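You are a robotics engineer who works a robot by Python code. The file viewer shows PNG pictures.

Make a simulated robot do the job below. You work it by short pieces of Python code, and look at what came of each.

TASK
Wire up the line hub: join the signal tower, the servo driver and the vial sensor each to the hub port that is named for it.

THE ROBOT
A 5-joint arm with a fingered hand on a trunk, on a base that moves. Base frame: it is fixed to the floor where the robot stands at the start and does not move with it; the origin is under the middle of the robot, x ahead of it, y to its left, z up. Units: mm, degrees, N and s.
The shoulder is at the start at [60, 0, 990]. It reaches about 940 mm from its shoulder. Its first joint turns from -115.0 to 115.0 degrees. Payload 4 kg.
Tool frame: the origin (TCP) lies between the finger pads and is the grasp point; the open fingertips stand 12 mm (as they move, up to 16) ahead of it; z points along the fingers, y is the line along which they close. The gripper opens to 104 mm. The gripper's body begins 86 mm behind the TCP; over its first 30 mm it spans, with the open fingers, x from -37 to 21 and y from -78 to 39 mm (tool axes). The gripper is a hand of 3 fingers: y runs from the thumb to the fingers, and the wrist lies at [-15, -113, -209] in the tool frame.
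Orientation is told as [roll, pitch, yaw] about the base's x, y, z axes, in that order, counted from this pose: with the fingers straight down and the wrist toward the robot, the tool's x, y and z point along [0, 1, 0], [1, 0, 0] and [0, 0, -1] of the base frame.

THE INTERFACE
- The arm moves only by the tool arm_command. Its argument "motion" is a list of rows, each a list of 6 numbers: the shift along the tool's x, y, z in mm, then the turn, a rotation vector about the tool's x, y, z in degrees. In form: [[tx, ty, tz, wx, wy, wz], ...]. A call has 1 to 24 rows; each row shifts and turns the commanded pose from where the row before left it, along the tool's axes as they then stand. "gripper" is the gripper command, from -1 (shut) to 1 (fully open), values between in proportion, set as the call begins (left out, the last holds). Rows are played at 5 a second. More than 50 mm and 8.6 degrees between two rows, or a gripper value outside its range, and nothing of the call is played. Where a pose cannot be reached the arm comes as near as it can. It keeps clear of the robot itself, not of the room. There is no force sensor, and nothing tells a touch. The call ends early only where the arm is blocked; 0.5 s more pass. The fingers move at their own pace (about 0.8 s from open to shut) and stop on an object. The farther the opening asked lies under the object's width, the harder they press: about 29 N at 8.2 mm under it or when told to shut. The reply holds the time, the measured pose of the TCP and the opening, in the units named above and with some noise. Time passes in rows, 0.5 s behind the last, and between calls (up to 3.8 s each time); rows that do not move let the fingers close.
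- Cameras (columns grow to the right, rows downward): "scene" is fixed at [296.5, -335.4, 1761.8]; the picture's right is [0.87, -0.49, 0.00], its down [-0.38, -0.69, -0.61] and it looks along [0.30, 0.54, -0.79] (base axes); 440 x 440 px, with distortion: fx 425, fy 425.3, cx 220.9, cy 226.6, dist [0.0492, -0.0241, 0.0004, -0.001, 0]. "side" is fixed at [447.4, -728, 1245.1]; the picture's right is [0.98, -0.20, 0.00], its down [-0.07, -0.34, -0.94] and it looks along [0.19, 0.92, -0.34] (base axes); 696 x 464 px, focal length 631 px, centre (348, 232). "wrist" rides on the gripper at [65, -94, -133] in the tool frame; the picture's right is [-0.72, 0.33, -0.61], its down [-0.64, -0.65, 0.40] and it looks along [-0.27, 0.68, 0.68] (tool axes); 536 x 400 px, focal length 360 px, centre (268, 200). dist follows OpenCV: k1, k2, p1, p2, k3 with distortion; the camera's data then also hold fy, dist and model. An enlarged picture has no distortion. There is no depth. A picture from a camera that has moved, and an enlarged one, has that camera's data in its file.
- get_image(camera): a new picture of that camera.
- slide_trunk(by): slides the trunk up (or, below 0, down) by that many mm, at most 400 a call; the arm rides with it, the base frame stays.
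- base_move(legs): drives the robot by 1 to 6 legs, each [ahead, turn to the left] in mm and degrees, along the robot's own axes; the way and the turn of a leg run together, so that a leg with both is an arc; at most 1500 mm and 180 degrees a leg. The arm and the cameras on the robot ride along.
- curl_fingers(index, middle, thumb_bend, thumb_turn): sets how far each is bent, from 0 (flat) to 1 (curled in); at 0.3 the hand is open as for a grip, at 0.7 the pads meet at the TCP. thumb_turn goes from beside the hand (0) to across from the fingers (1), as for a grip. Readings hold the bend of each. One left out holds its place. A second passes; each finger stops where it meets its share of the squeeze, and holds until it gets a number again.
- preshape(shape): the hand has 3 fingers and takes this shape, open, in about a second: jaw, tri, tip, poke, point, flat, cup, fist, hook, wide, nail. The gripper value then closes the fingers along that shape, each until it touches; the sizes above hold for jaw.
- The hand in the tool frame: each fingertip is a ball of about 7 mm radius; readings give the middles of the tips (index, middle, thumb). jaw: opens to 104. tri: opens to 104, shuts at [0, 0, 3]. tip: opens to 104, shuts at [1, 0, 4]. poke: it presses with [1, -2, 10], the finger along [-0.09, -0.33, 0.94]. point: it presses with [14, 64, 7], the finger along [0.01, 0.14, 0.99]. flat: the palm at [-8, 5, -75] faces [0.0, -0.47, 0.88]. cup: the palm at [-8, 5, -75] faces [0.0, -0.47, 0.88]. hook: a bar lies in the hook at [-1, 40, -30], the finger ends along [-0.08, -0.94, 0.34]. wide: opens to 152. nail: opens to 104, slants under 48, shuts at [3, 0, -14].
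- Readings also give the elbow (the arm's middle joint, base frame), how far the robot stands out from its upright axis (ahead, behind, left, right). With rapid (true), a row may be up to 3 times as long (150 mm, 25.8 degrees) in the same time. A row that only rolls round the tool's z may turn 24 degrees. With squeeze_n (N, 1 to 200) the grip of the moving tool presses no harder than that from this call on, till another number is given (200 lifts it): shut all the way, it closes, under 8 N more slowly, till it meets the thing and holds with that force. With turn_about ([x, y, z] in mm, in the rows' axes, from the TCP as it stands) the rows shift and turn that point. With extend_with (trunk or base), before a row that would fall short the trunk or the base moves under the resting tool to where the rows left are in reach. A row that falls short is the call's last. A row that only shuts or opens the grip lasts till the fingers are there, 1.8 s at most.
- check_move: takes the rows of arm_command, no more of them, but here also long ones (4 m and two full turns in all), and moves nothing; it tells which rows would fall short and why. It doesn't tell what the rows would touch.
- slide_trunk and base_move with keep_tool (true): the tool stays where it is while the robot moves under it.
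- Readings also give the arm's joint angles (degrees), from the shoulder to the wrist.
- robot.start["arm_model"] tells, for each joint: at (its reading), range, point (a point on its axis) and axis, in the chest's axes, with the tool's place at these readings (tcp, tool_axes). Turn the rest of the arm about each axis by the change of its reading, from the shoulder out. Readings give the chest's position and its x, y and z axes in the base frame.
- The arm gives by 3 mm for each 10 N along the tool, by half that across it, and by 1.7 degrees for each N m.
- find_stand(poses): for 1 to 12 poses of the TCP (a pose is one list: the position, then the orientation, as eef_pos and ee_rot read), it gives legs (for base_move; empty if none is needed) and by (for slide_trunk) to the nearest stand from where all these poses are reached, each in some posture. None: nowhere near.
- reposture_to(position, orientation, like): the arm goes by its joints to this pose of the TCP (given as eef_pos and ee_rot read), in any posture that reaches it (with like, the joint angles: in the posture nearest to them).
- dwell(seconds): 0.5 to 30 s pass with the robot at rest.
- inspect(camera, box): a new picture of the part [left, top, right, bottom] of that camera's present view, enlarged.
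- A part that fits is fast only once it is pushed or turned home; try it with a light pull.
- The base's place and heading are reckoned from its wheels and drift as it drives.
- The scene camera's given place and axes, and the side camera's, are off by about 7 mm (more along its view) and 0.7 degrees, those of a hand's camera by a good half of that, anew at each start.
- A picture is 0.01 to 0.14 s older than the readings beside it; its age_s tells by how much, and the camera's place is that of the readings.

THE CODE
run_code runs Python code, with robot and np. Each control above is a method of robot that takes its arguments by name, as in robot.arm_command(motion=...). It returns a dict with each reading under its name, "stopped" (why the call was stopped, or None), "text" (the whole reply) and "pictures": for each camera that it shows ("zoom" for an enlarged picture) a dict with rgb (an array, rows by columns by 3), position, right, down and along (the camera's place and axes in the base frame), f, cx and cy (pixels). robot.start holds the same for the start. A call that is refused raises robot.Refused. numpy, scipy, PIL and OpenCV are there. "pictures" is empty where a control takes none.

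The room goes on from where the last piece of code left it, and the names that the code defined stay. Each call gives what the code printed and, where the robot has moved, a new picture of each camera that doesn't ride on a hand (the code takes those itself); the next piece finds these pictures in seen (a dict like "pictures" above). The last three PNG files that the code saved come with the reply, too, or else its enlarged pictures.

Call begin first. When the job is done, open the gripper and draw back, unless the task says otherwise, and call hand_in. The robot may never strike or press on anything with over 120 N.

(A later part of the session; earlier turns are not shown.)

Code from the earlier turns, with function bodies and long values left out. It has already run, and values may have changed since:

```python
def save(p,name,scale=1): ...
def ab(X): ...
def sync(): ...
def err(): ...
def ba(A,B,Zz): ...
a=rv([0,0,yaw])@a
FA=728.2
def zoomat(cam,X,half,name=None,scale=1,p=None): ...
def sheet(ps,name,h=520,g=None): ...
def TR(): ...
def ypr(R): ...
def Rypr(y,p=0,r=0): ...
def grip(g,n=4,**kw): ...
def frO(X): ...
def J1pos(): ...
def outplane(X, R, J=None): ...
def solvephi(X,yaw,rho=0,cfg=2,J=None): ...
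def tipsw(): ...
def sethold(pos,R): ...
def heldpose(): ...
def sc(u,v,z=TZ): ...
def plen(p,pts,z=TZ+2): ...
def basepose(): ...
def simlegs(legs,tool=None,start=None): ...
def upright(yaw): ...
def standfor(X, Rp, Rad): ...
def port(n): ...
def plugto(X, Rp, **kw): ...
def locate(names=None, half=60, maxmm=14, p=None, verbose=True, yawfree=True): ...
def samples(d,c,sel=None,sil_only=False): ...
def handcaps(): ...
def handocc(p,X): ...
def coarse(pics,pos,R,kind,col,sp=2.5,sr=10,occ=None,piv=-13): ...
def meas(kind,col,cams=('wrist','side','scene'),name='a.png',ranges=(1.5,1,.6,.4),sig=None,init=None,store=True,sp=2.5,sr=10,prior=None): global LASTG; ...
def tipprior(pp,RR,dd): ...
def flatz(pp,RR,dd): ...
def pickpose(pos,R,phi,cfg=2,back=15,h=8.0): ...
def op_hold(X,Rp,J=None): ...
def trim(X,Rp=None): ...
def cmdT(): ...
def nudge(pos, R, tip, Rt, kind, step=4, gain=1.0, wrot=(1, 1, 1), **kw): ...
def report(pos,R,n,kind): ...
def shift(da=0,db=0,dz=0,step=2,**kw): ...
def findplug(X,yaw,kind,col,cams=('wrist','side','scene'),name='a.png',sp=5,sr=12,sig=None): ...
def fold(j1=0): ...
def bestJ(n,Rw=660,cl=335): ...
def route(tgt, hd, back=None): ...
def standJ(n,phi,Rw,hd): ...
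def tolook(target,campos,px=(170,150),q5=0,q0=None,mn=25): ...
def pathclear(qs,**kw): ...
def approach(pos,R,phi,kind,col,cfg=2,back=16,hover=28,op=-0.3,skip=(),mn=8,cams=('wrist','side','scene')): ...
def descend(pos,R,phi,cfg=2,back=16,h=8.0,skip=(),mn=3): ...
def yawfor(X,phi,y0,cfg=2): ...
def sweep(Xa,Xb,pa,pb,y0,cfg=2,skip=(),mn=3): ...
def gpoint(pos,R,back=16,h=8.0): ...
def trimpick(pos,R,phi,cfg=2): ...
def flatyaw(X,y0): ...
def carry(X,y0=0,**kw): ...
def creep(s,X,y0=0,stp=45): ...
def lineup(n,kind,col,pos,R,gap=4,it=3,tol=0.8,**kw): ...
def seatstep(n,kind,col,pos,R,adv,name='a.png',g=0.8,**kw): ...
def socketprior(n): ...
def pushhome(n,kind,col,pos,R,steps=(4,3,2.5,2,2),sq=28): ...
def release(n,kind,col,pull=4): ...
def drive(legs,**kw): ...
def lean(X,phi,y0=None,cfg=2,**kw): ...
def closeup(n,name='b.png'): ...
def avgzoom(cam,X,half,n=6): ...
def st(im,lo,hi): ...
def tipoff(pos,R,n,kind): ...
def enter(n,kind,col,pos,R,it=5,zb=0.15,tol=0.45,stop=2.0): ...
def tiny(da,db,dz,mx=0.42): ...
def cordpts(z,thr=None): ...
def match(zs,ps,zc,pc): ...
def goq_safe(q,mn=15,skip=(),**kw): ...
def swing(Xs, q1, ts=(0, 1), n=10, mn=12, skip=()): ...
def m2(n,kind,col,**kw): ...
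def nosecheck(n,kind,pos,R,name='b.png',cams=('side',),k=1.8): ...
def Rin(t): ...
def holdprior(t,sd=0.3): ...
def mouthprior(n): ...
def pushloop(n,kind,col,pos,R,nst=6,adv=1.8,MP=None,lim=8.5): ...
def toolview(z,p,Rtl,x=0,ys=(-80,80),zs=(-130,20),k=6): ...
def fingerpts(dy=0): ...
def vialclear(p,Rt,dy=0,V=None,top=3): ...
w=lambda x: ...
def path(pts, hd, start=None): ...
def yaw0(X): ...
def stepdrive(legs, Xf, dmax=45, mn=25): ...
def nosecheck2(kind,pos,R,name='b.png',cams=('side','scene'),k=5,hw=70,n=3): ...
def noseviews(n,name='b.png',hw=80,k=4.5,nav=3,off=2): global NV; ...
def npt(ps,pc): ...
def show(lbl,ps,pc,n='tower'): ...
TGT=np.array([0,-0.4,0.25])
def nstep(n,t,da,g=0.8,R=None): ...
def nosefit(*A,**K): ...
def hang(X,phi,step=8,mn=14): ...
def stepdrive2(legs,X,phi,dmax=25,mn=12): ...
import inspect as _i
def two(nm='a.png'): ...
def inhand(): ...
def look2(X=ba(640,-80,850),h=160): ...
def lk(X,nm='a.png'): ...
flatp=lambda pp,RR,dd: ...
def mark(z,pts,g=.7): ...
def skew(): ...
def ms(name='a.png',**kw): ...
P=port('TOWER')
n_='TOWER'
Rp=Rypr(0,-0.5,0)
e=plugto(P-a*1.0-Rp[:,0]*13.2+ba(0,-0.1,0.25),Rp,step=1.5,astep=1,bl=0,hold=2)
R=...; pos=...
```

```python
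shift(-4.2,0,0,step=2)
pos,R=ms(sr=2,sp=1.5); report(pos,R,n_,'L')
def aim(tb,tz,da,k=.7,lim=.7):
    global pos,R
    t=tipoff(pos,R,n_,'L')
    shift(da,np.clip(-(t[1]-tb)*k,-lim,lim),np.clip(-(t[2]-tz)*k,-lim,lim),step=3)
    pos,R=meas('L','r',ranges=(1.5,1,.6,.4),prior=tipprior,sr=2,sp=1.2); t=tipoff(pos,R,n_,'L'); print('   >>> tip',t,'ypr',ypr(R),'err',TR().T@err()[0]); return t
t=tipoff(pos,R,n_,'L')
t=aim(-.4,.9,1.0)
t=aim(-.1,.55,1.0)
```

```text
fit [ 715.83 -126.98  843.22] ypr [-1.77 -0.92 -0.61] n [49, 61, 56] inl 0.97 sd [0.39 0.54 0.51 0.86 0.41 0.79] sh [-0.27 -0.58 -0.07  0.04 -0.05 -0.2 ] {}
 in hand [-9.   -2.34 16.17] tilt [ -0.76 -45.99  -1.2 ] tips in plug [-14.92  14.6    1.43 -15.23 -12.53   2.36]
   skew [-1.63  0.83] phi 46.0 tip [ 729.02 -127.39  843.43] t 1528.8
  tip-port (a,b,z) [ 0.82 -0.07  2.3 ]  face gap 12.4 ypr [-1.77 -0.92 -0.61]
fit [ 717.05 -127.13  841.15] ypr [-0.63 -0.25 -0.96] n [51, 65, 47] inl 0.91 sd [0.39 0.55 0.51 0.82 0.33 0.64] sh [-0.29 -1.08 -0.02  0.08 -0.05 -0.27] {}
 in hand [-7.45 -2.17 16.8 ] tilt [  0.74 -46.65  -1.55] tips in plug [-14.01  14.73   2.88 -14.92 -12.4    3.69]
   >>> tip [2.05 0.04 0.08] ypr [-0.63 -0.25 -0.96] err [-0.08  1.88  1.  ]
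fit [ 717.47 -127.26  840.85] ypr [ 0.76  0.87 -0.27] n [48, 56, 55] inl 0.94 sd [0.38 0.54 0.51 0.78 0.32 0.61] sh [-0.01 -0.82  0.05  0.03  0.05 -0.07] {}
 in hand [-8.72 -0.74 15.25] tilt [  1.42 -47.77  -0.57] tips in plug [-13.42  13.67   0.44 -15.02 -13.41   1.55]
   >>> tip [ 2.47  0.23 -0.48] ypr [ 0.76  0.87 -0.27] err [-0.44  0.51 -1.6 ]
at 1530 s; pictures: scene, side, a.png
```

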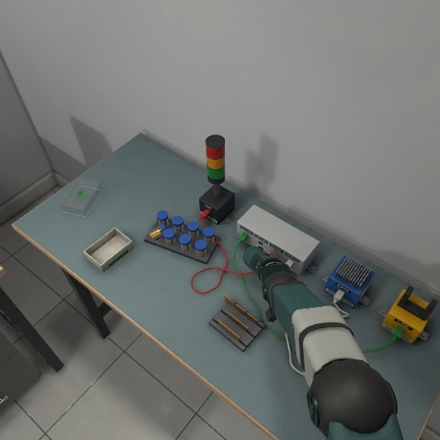

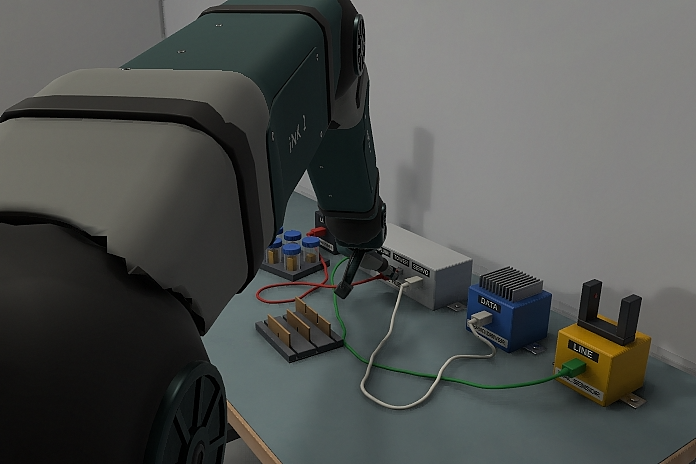

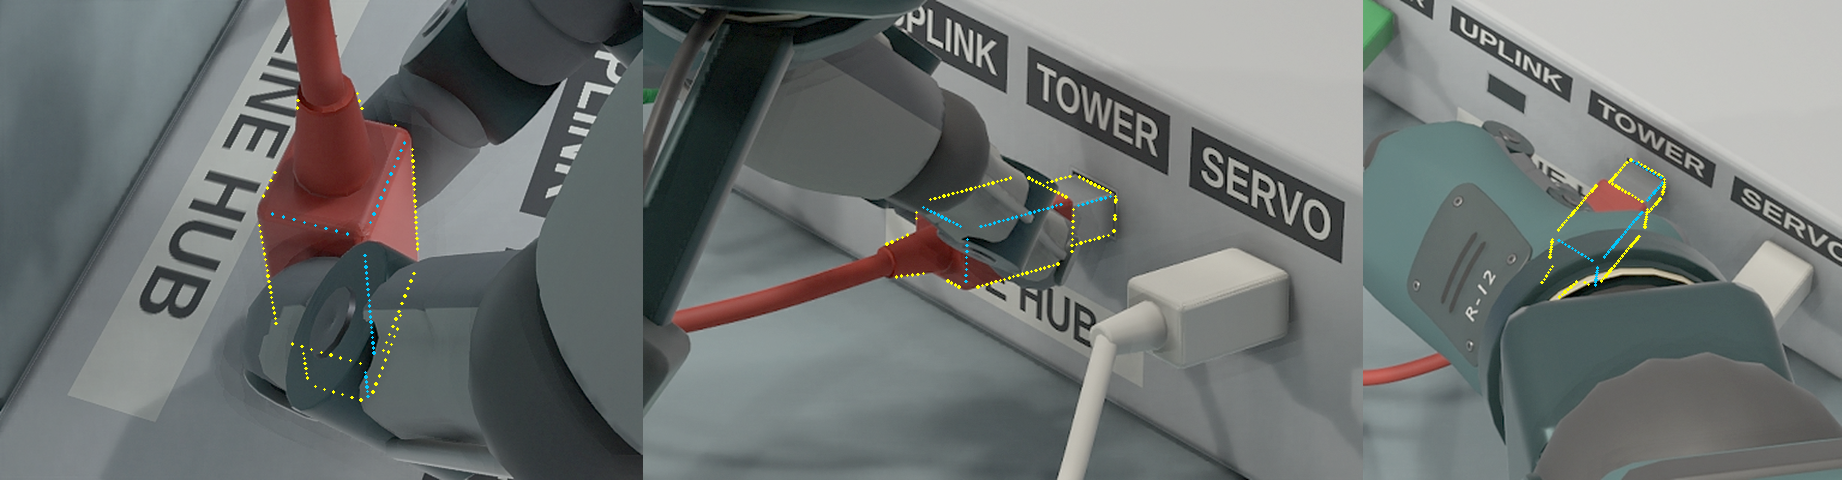

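```python
noseviews('TOWER',off=0)
```

```text
at 1530 s; pictures: b.png
```

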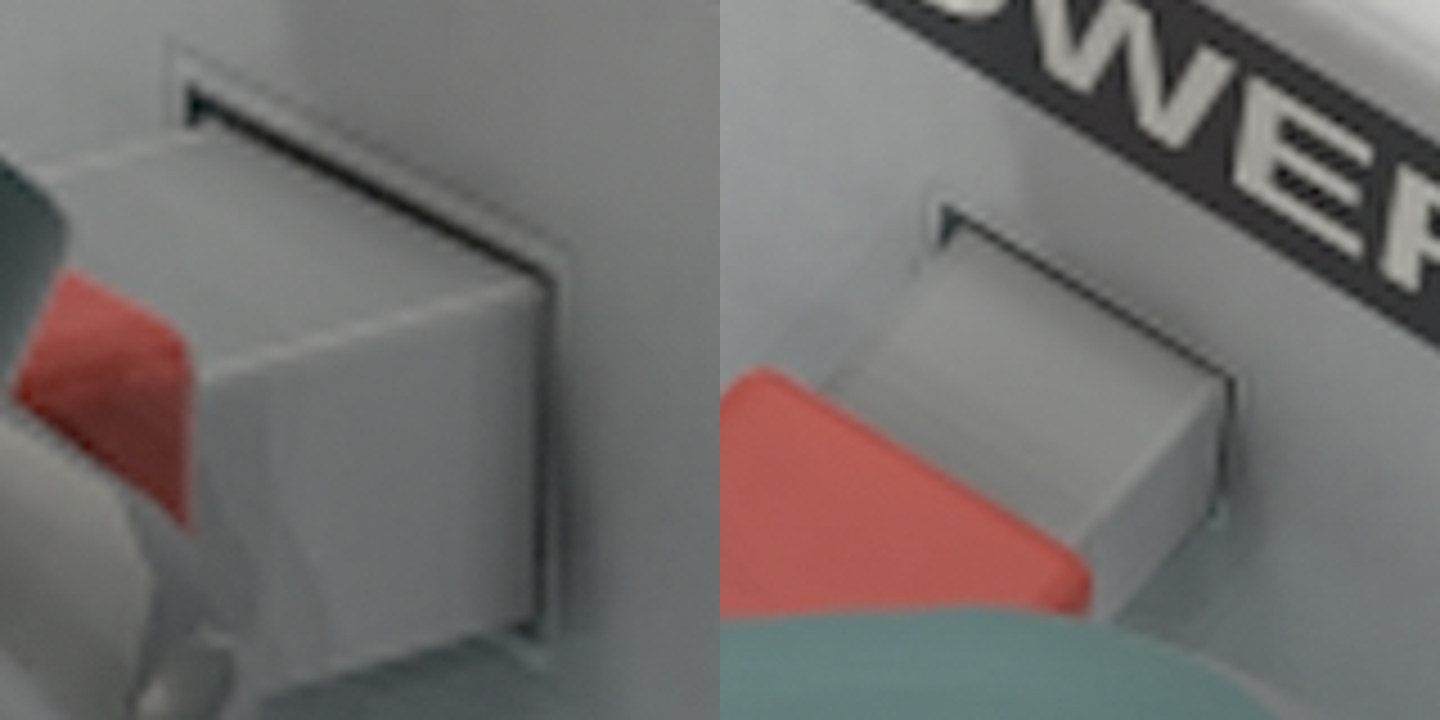

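```python
print(TGT)
t=nosefit('TOWER',pos+R[:,0]*13.2,R)
```

```text
[ 0.   -0.4   0.25]
nose tip-port [ 2.47 -0.09 -0.43] res [-0.11  0.1   0.04 -0.04]
at 1530 s; pictures: b.png
```

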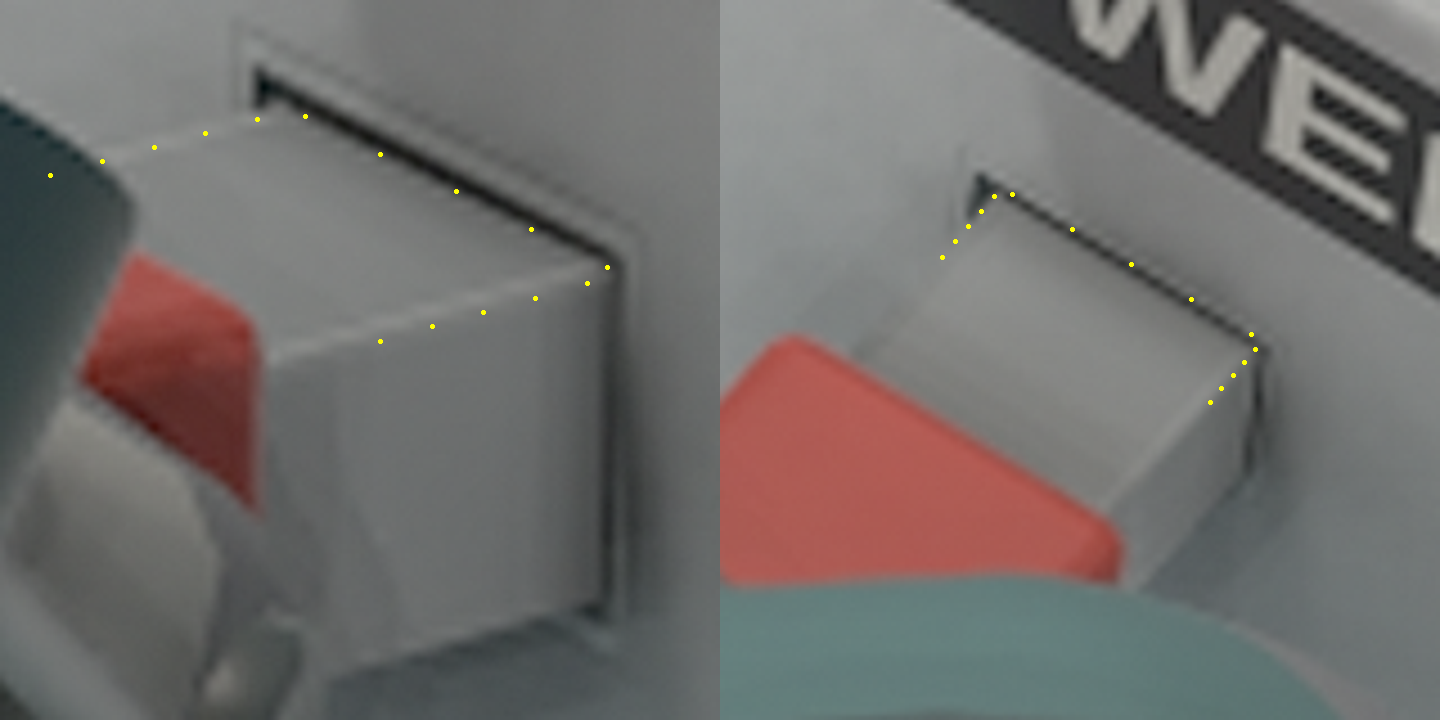

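```python
def st2(da,db,dz):
    global pos,R
    shift(da,db,dz,step=3)
    pos,R=meas('L','r',ranges=(1.5,1,.6,.4),prior=tipprior,sr=2,sp=1.2); t=tipoff(pos,R,n_,'L'); print('   >>> tip',t,'ypr',ypr(R),'err',TR().T@err()[0]); return t
t=st2(-1.3,0,1.0)
t_=nosefit('TOWER',pos+R[:,0]*13.2,R)
```

```text
fit [ 716.17 -127.54  843.5 ] ypr [-0.83  0.32 -0.98] n [49, 58, 56] inl 0.92 sd [0.38 0.53 0.51 0.79 0.33 0.62] sh [ 0.66  0.04 -0.08  0.01  0.26  0.18] {}
 in hand [-7.86 -0.21 14.15] tilt [  0.48 -47.32  -1.74] tips in plug [-12.44  12.72   0.61 -13.18 -14.41   1.35]
   >>> tip [ 1.17 -0.42  2.3 ] ypr [-0.83  0.32 -0.98] err [ 0.88 -0.48 -0.1 ]
nose tip-port [ 1.18 -1.04  2.45] res [-0.03 -0.1   0.1   0.08  0.07 -0.07]
at 1531 s; pictures: scene, side, a.png, b.png
```

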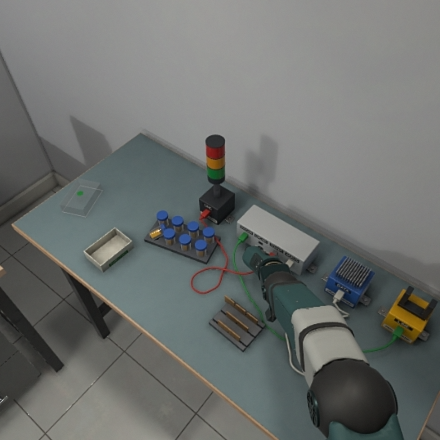

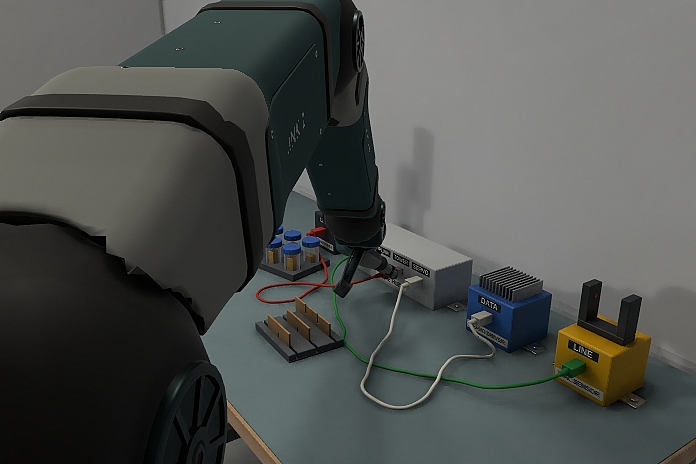

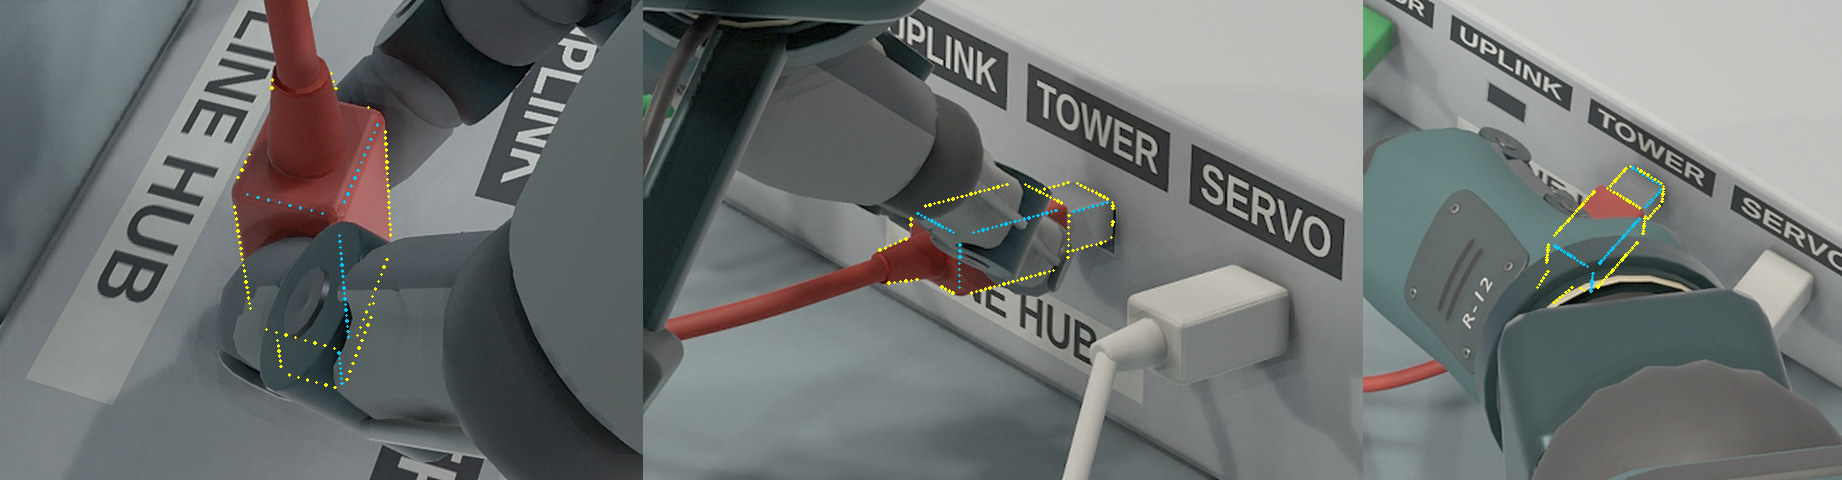

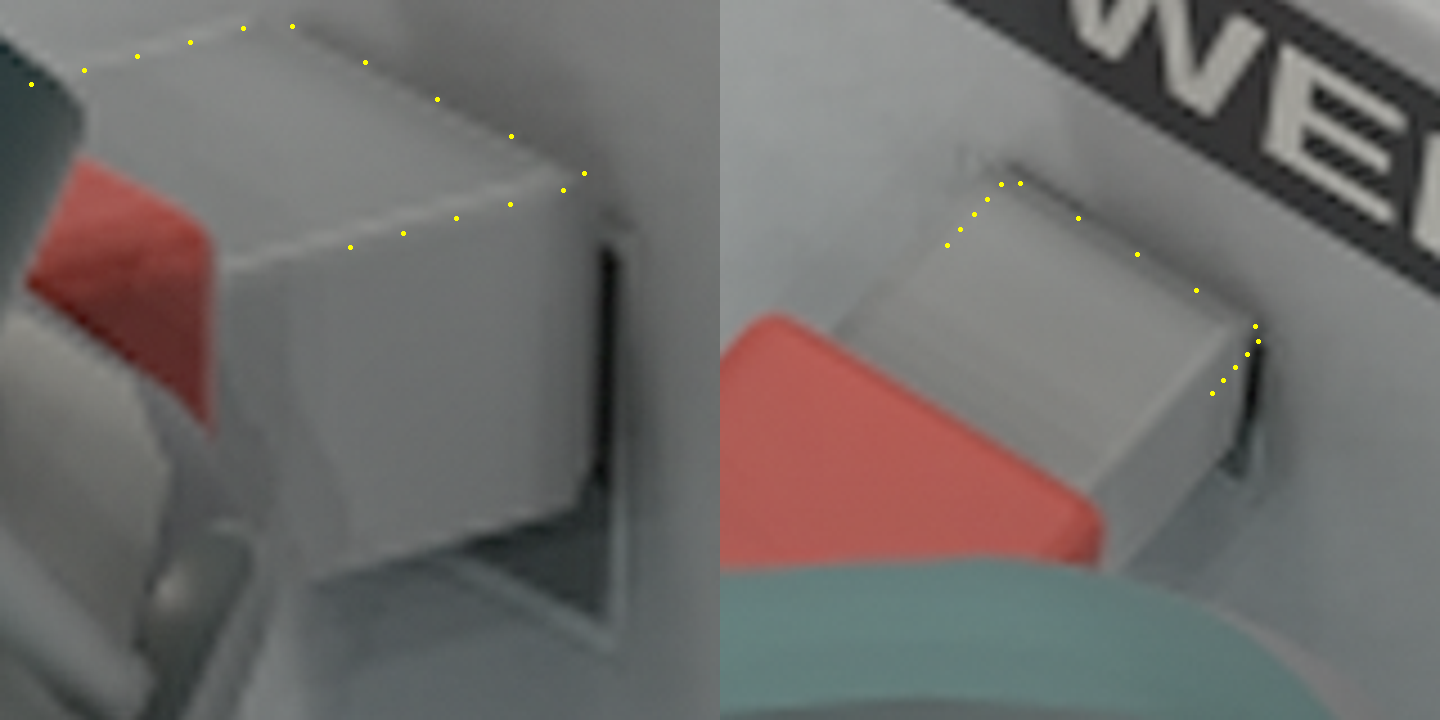

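```python
t=st2(1.2,0.1,0)
if t[0]<3.1 and t[2]>0.2:
    t=st2(1.2,0,0.0 if t[2]>1.2 else 0.3)
save(zoomat('side',P,16),'b.png',1)
```

```text
fit [ 717.35 -126.94  841.43] ypr [ 0.07  3.51 -0.3 ] n [46, 57, 37] inl 0.98 sd [0.39 0.55 0.52 0.73 0.3  0.64] sh [ 0.03 -0.1  -0.03  0.06 -0.07 -0.11] {}
 in hand [-7.06 -1.36 14.97] tilt [  0.81 -50.41  -0.66] tips in plug [-12.32  14.12   0.92 -13.64 -12.98   1.96]
   >>> tip [ 2.33  0.39 -0.51] ypr [ 0.07  3.51 -0.3 ] err [ 0.95  1.23 -1.  ]
at 1531 s; pictures: scene, side, a.png, b.png
```

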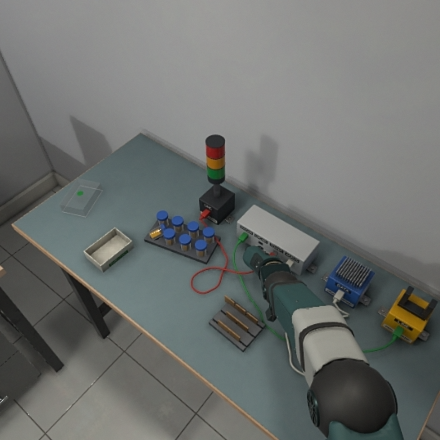

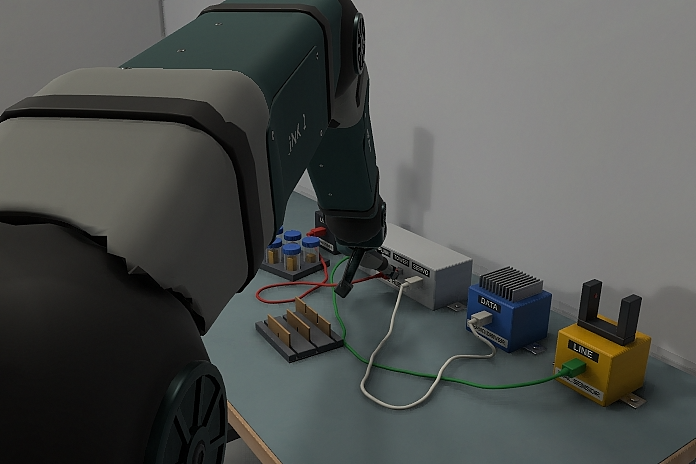

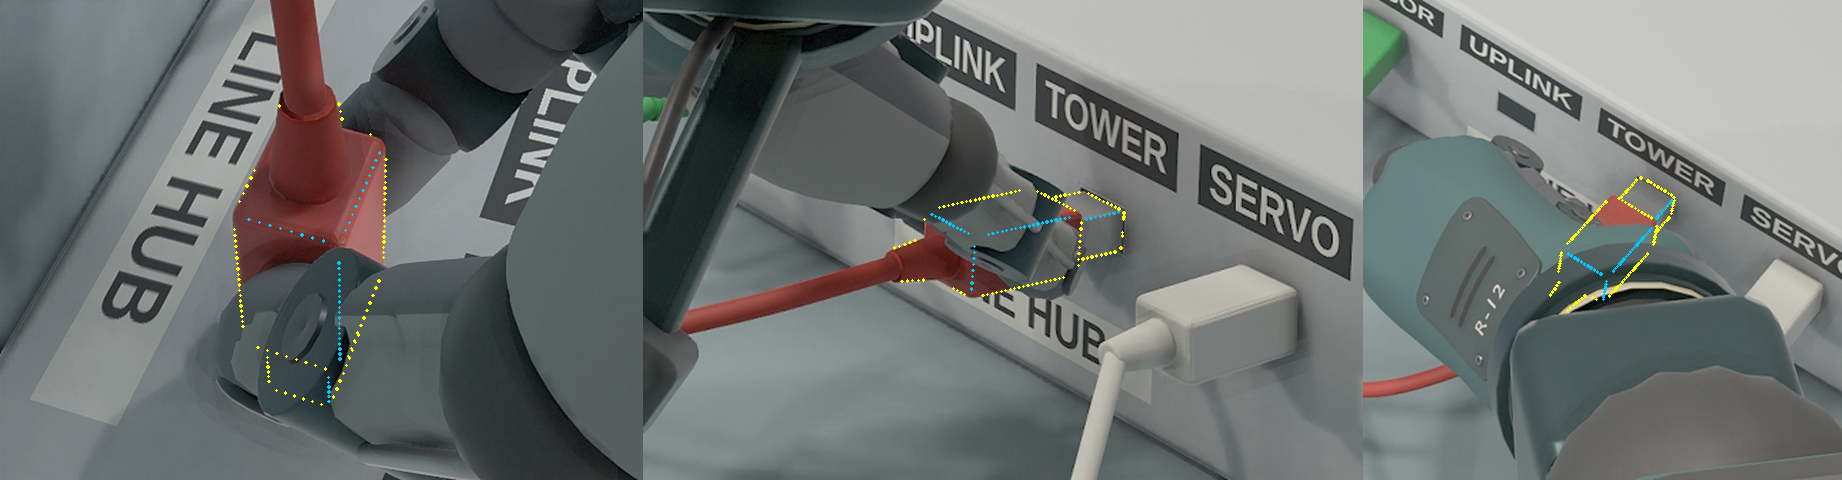

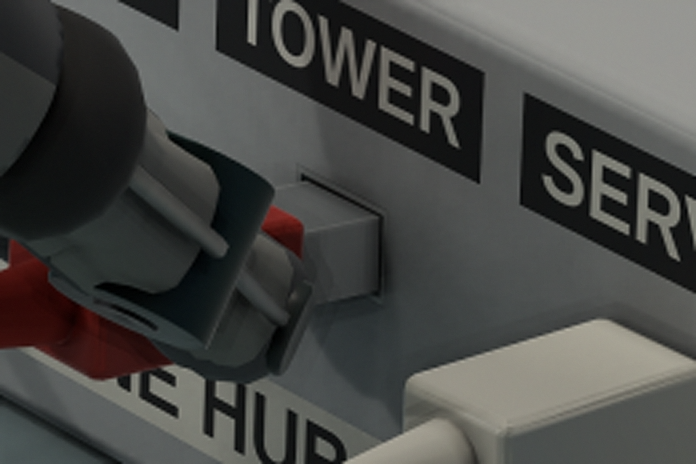

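```python
t=st2(0,0,-1.3)
grip(-1,n=4,squeeze_n=20)
for i in range(3):
    y_,p_,r_=ypr(R)
    t=st2(1.6,np.clip(y_*.35,-1,1),np.clip(-(p_+1)*.4,-1,1))
    if np.abs(ypr(R)).max()>5.5: break
save(zoomat('side',P,16),'b.png',1)
```

```text
fit [ 717.41 -126.87  841.32] ypr [-0.09  3.08 -0.37] n [46, 57, 40] inl 0.99 sd [0.39 0.54 0.51 0.71 0.3  0.61] sh [ 0.06 -0.07 -0.01  0.06 -0.09 -0.11] {}
 in hand [-7.15 -1.41 15.02] tilt [  0.72 -50.17  -0.75] tips in plug [-12.44  14.13   0.95 -13.69 -12.98   1.97]
   >>> tip [ 2.39  0.43 -0.52] ypr [-0.09  3.08 -0.37] err [0.89 1.36 0.1 ]
fit [ 718.34 -126.53  841.22] ypr [1.64 2.7  0.46] n [46, 57, 38] inl 0.91 sd [0.39 0.55 0.52 0.77 0.31 0.62] sh [-0.75  0.26  0.01 -0.02 -0.24 -0.17] {}
 in hand [-7.24 -1.51 15.1 ] tilt [  1.56 -49.81   0.42] tips in plug [-12.99  13.95   0.76 -14.18 -12.42   2.21]
   >>> tip [ 3.32  1.16 -0.53] ypr [1.64 2.7  0.46] err [0.1 1.8 1. ]
fit [ 719.38 -126.6   840.32] ypr [ 2.92  0.2  -1.93] n [45, 58, 40] inl 0.96 sd [0.39 0.55 0.51 0.82 0.34 0.65] sh [-0.33  0.4   0.1  -0.01 -0.28 -0.06] {}
 in hand [-6.21 -0.93 14.88] tilt [  5.56 -47.15  -3.14] tips in plug [-13.13  12.56   1.09 -14.24 -11.49   2.68]
   >>> tip [ 4.37  1.38 -0.86] ypr [ 2.92  0.2  -1.93] err [0.36 0.61 1.7 ]
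fit [ 720.14 -125.18  839.43] ypr [ 1.67 -0.06  0.4 ] n [41, 61, 49] inl 0.85 sd [0.39 0.56 0.52 0.93 0.36 0.77] sh [ 0.27 -0.26  0.12  0.15 -0.32 -0.23] {}
 in hand [-7.93 -1.36 15.23] tilt [  1.68 -47.05   0.45] tips in plug [-13.29  13.54   1.5  -15.38 -11.2    2.22]
   >>> tip [ 5.13  2.52 -1.68] ypr [ 1.67 -0.06  0.4 ] err [-1.85  1.53  0.3 ]
at 1535 s; pictures: scene, side, a.png, b.png
```

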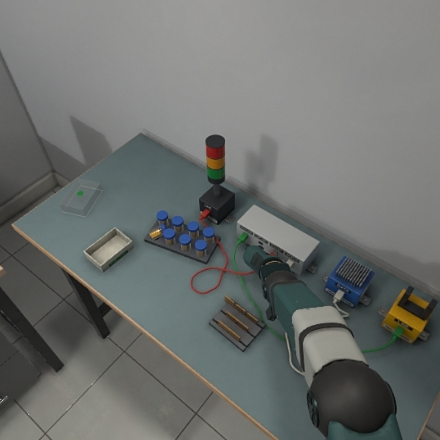

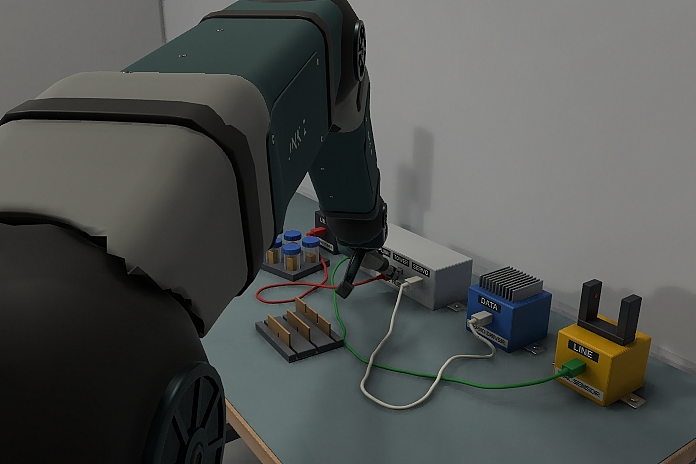

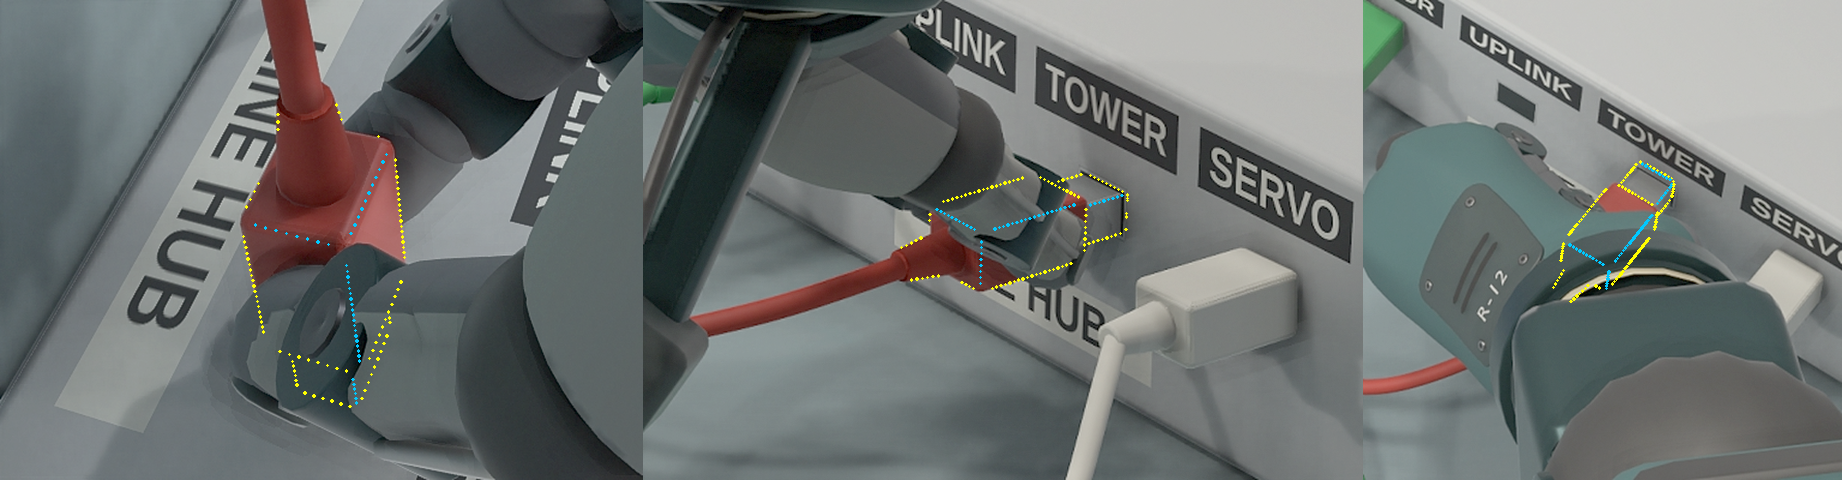

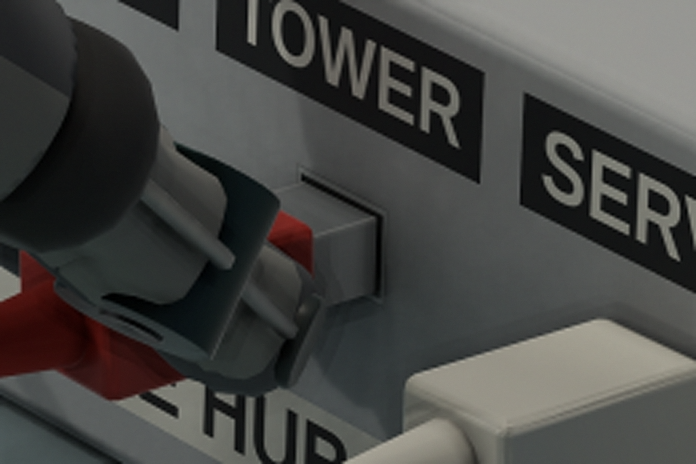

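```python
def MPT(pp,RR,dd):
    t=(FA-pp@a)/(RR[:,0]@a); e=ab(pp+RR[:,0]*t)-ab(port('TOWER'))-[0,.3,-.4]; return np.r_[e[1:]/0.25,ypr(RR)/2.5]
pos,R=m2('TOWER','L','r',prior=MPT,sr=2,sp=2,init=(pos-ba(1,1.5,-1),Rypr(1,0,0)))
pushloop.hi=False
pos,R=pushloop('TOWER','L','r',pos,R,nst=3,adv=1.7,MP=MPT)
save(zoomat('side',P,16),'b.png',1)
```

```text
fit [ 718.71 -127.06  840.67] ypr [ 0.83 -0.26 -1.15] n [33, 59, 42] inl 0.87 sd [0.35 0.31 0.22 0.83 0.35 0.66] sh [ 0.62  0.2   0.04 -0.07  0.15  0.22] {}
 in hand [-7.87 -3.25 13.36] tilt [  2.5  -46.81  -1.82] tips in plug [-12.03  15.18   0.7  -13.76  -9.6    0.76]
  tip-port (a,b,z) [ 3.71  0.45 -0.41]  face gap 9.5 ypr [ 0.83 -0.26 -1.15]
  err [-1.85  1.53  0.3 ] 

fit [ 721.32 -126.8   840.71] ypr [-0.87 -0.6  -0.42] n [42, 55, 38] inl 0.91 sd [0.36 0.3  0.22 0.86 0.49 0.86] sh [-0.56  0.85  0.14 -0.1  -0.05  0.29] {}
 in hand [-7.39 -1.99 13.33] tilt [  0.22 -46.4   -0.76] tips in plug [-12.06  13.62   0.92 -13.14 -11.19   1.3 ]
  tip-port (a,b,z) [ 6.32  0.32 -0.28]  face gap 6.9 ypr [-0.87 -0.6  -0.42]
  err [-0.65  0.27  0.6 ] 

fit [ 722.4  -126.73  840.7 ] ypr [-2.15 -0.56 -0.51] n [39, 56, 32] inl 0.91 sd [0.35 0.28 0.22 0.86 0.5  0.93] sh [-0.03  0.45  0.25 -0.06 -0.19  0.23] {}
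 in hand [-7.25 -3.31 14.22] tilt [ -1.06 -46.45  -0.77] tips in plug [-12.95  14.64   1.64 -13.47 -10.19   2.02]
  tip-port (a,b,z) [ 7.4   0.09 -0.3 ]  face gap 5.8 ypr [-2.15 -0.56 -0.51]
  err [-1.79  1.94  1.1 ] 

fit [ 722.79 -126.79  840.94] ypr [-1.33  1.08 -0.2 ] n [40, 49, 33] inl 0.93 sd [0.36 0.29 0.22 0.83 0.49 0.98] sh [-0.56  0.05  0.13  0.11  0.02  0.15] {}
 in hand [-7.08 -3.14 14.44] tilt [ -0.58 -48.09  -0.28] tips in plug [-12.83  14.66   1.46 -13.72 -10.16   1.95]
  tip-port (a,b,z) [ 7.79  0.22 -0.44]  face gap 5.4 ypr [-1.33  1.08 -0.2 ]
  err [-3.12  2.39  1.5 ]
at 1538 s; pictures: scene, side, a.png, b.png
```

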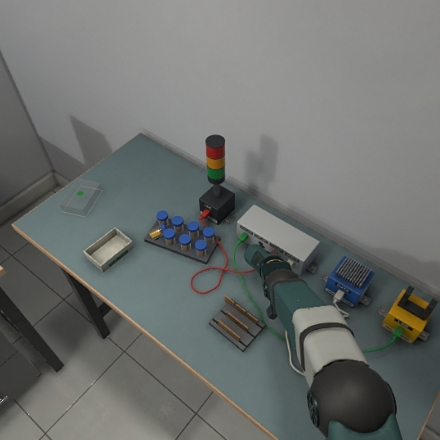

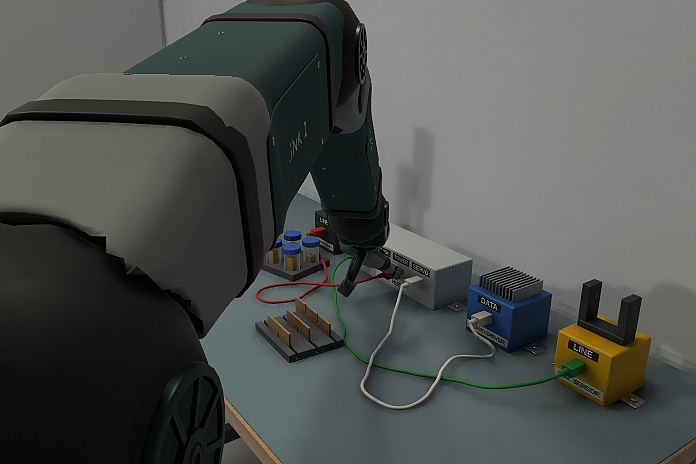

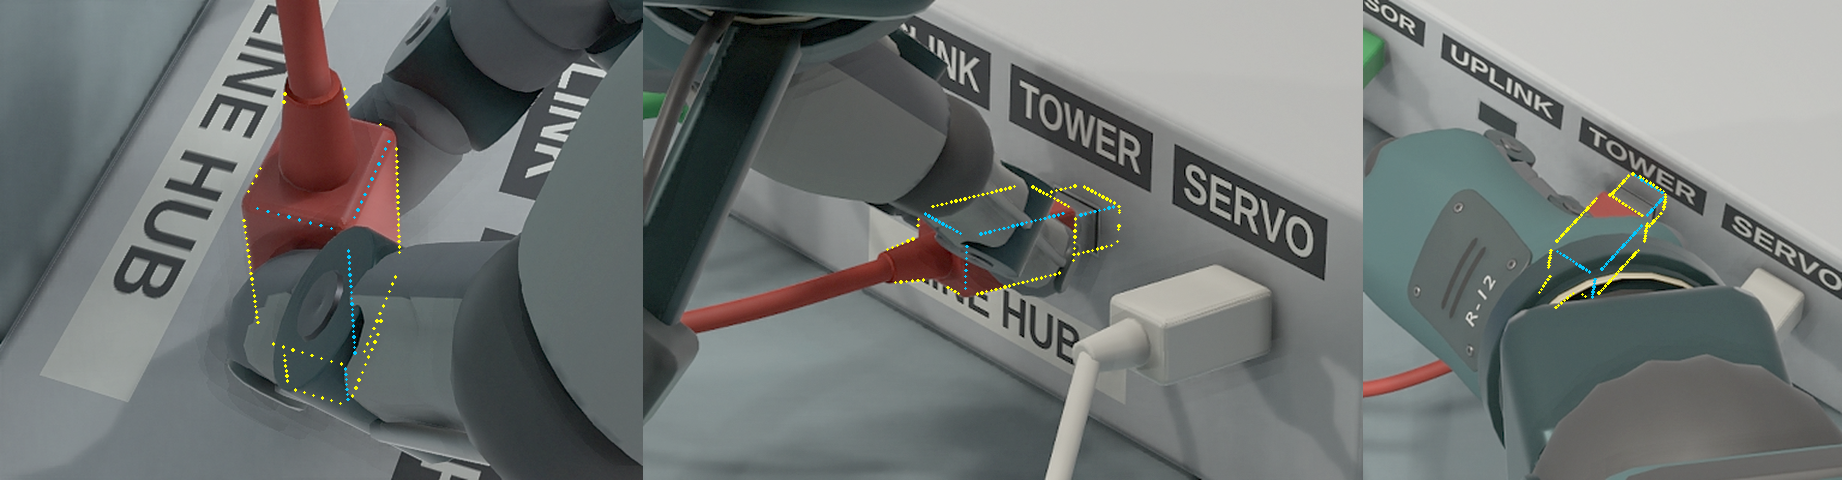

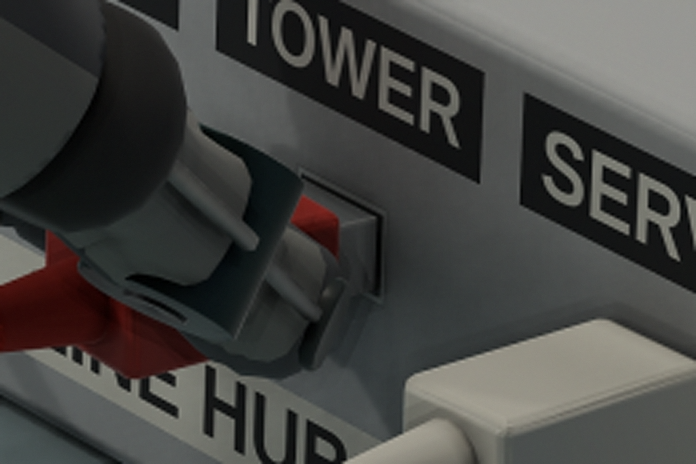

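```python
pos,R=pushloop('TOWER','L','r',pos,R,nst=5,adv=1.6,MP=MPT)
save(zoomat('side',P,16),'b.png',1)
```

```text
fit [ 723.9  -126.86  840.83] ypr [-0.66  0.86  0.01] n [36, 45, 36] inl 0.92 sd [0.36 0.28 0.22 0.85 0.47 0.92] sh [ 1.37 -0.18  0.16  0.17  0.11  0.25] {}
 in hand [-8.05 -2.07 13.72] tilt [ -0.24 -47.86   0.17] tips in plug [-12.77  13.75   0.24 -13.95 -11.05   0.86]
  tip-port (a,b,z) [ 8.89  0.3  -0.5 ]  face gap 4.3 ypr [-0.66  0.86  0.01]
  err [-3.74  1.67  0.5 ] 

fit [ 724.06 -126.87  840.82] ypr [-0.46  0.76 -0.09] n [34, 40, 34] inl 0.91 sd [0.36 0.29 0.22 0.87 0.5  0.97] sh [ 1.36 -0.26  0.15  0.17  0.14  0.24] {}
 in hand [-7.87 -2.03 13.55] tilt [  0.06 -47.76   0.02] tips in plug [-12.47  13.75   0.3  -13.74 -11.05   0.88]
  tip-port (a,b,z) [ 9.06  0.33 -0.48]  face gap 4.1 ypr [-0.46  0.76 -0.09]
  err [-5.01  1.77  0.8 ] 

fit [ 726.83 -127.    840.76] ypr [-1.17 -0.38 -0.87] n [48, 41, 31] inl 0.90 sd [0.35 0.28 0.22 0.84 0.57 1.1 ] sh [-0.17  0.13  0.23  0.07 -0.29 -0.02] {}
 in hand [-6.73 -1.76 15.06] tilt [  0.17 -46.62  -0.83] tips in plug [-12.9   13.34   2.56 -13.93 -11.47   2.91]
  tip-port (a,b,z) [11.83  0.05 -0.29]  face gap 1.4 ypr [-1.17 -0.38 -0.87]
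  err [-4.1   1.61  2.8 ] 

fit [ 728.13 -127.01  840.73] ypr [-1.64 -0.86 -0.76] n [50, 35, 40] inl 0.93 sd [0.35 0.27 0.22 0.84 0.54 0.94] sh [ 0.99  0.29  0.03  0.2  -0.06 -0.03] {}
 in hand [-7.1  -0.25 14.35] tilt [ -0.4  -46.25  -0.84] tips in plug [-12.73  11.71   1.86 -13.51 -13.11   2.22]
  tip-port (a,b,z) [13.12 -0.07 -0.2 ]  face gap 0.1 ypr [-1.64 -0.86 -0.76]
  err [-4.19  0.34  1.9 ]
at 1541 s; pictures: scene, side, a.png, b.png
```

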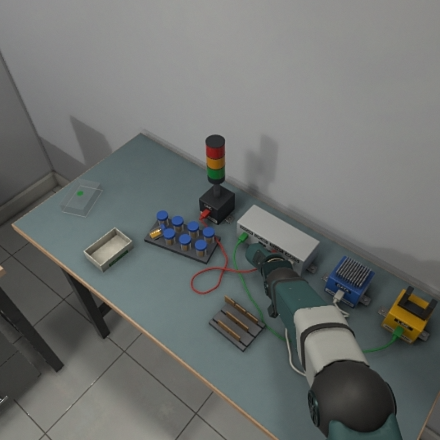

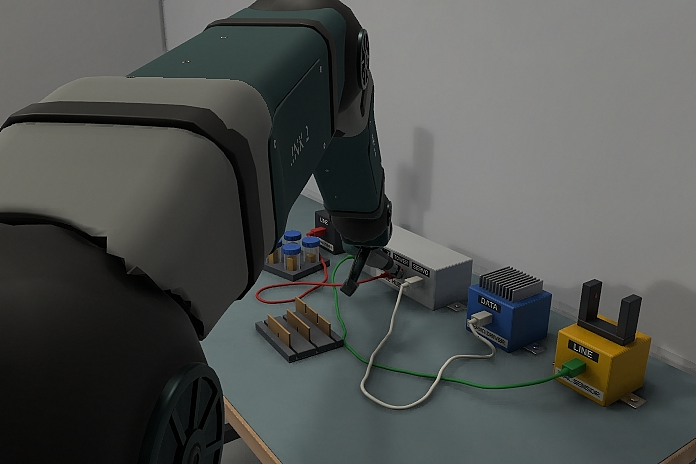

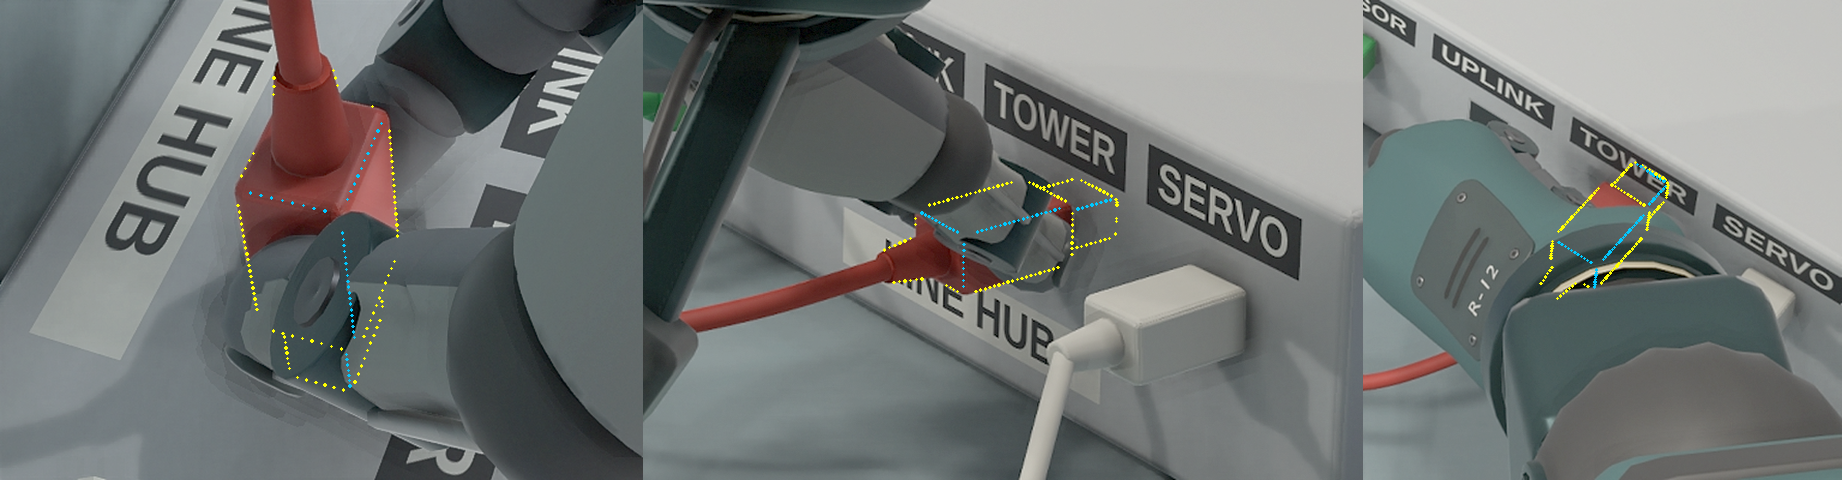

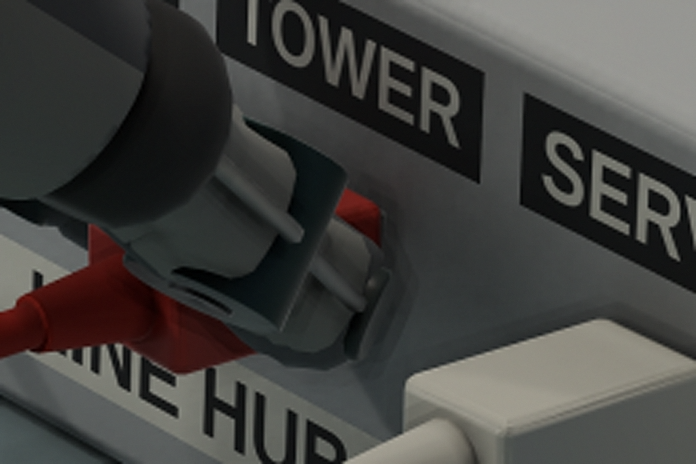

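```python
shift(1.5); pos,R=m2('TOWER','L','r',prior=MPT,sr=2,sp=1.5)
e=TR().T@err()[0]; shift(e[0]-1.5,e[1],e[2]); z1=zoomat('side',P,16)
grip(-1,n=4,squeeze_n=2); shift(-4); print('pull err',TR().T@err()[0])
r=grip(-0.55,squeeze_n=13); print(r['finger_gap'])
shift(-10,0,22,step=8); shift(-25,0,45,step=15)
pos,R=meas('L','r',sr=2,sp=1.5,init=(P,Rypr(0)),store=False,prior=socketprior('TOWER')); report(pos,R,'TOWER','L')
sheet([z1,zoomat('side',P,16),zoomat('wrist',P,45)],'c.png',440,g=.6)
```

```text
fit [ 728.55 -126.92  840.83] ypr [-0.86 -0.17 -0.58] n [50, 35, 37] inl 0.94 sd [0.35 0.28 0.22 0.86 0.52 0.89] sh [ 0.12 -0.07  0.29  0.17 -0.09  0.19] {}
 in hand [-7.02 -0.24 14.23] tilt [ -0.02 -46.83  -0.27] tips in plug [-12.44  11.89   1.63 -13.57 -12.92   2.15]
  tip-port (a,b,z) [13.55  0.2  -0.26]  face gap -0.4 ypr [-0.86 -0.17 -0.58]
  err [-5.14  0.41  2.  ] 

pull err [0.72 1.98 0.5 ]
20.6
fit [ 728.46 -127.22  841.07] ypr [-1.04 -0.28 -2.72] n [112, 111] inl 1.00 sd [0.45 0.37 0.25 0.52 0.34 0.41] sh [ 0.67 -0.26  0.11  0.04] {}
  tip-port (a,b,z) [13.46 -0.14  0.  ]  face gap -0.3 ypr [-1.04 -0.28 -2.72]
at 1550 s; pictures: scene, side, a.png, c.png
```

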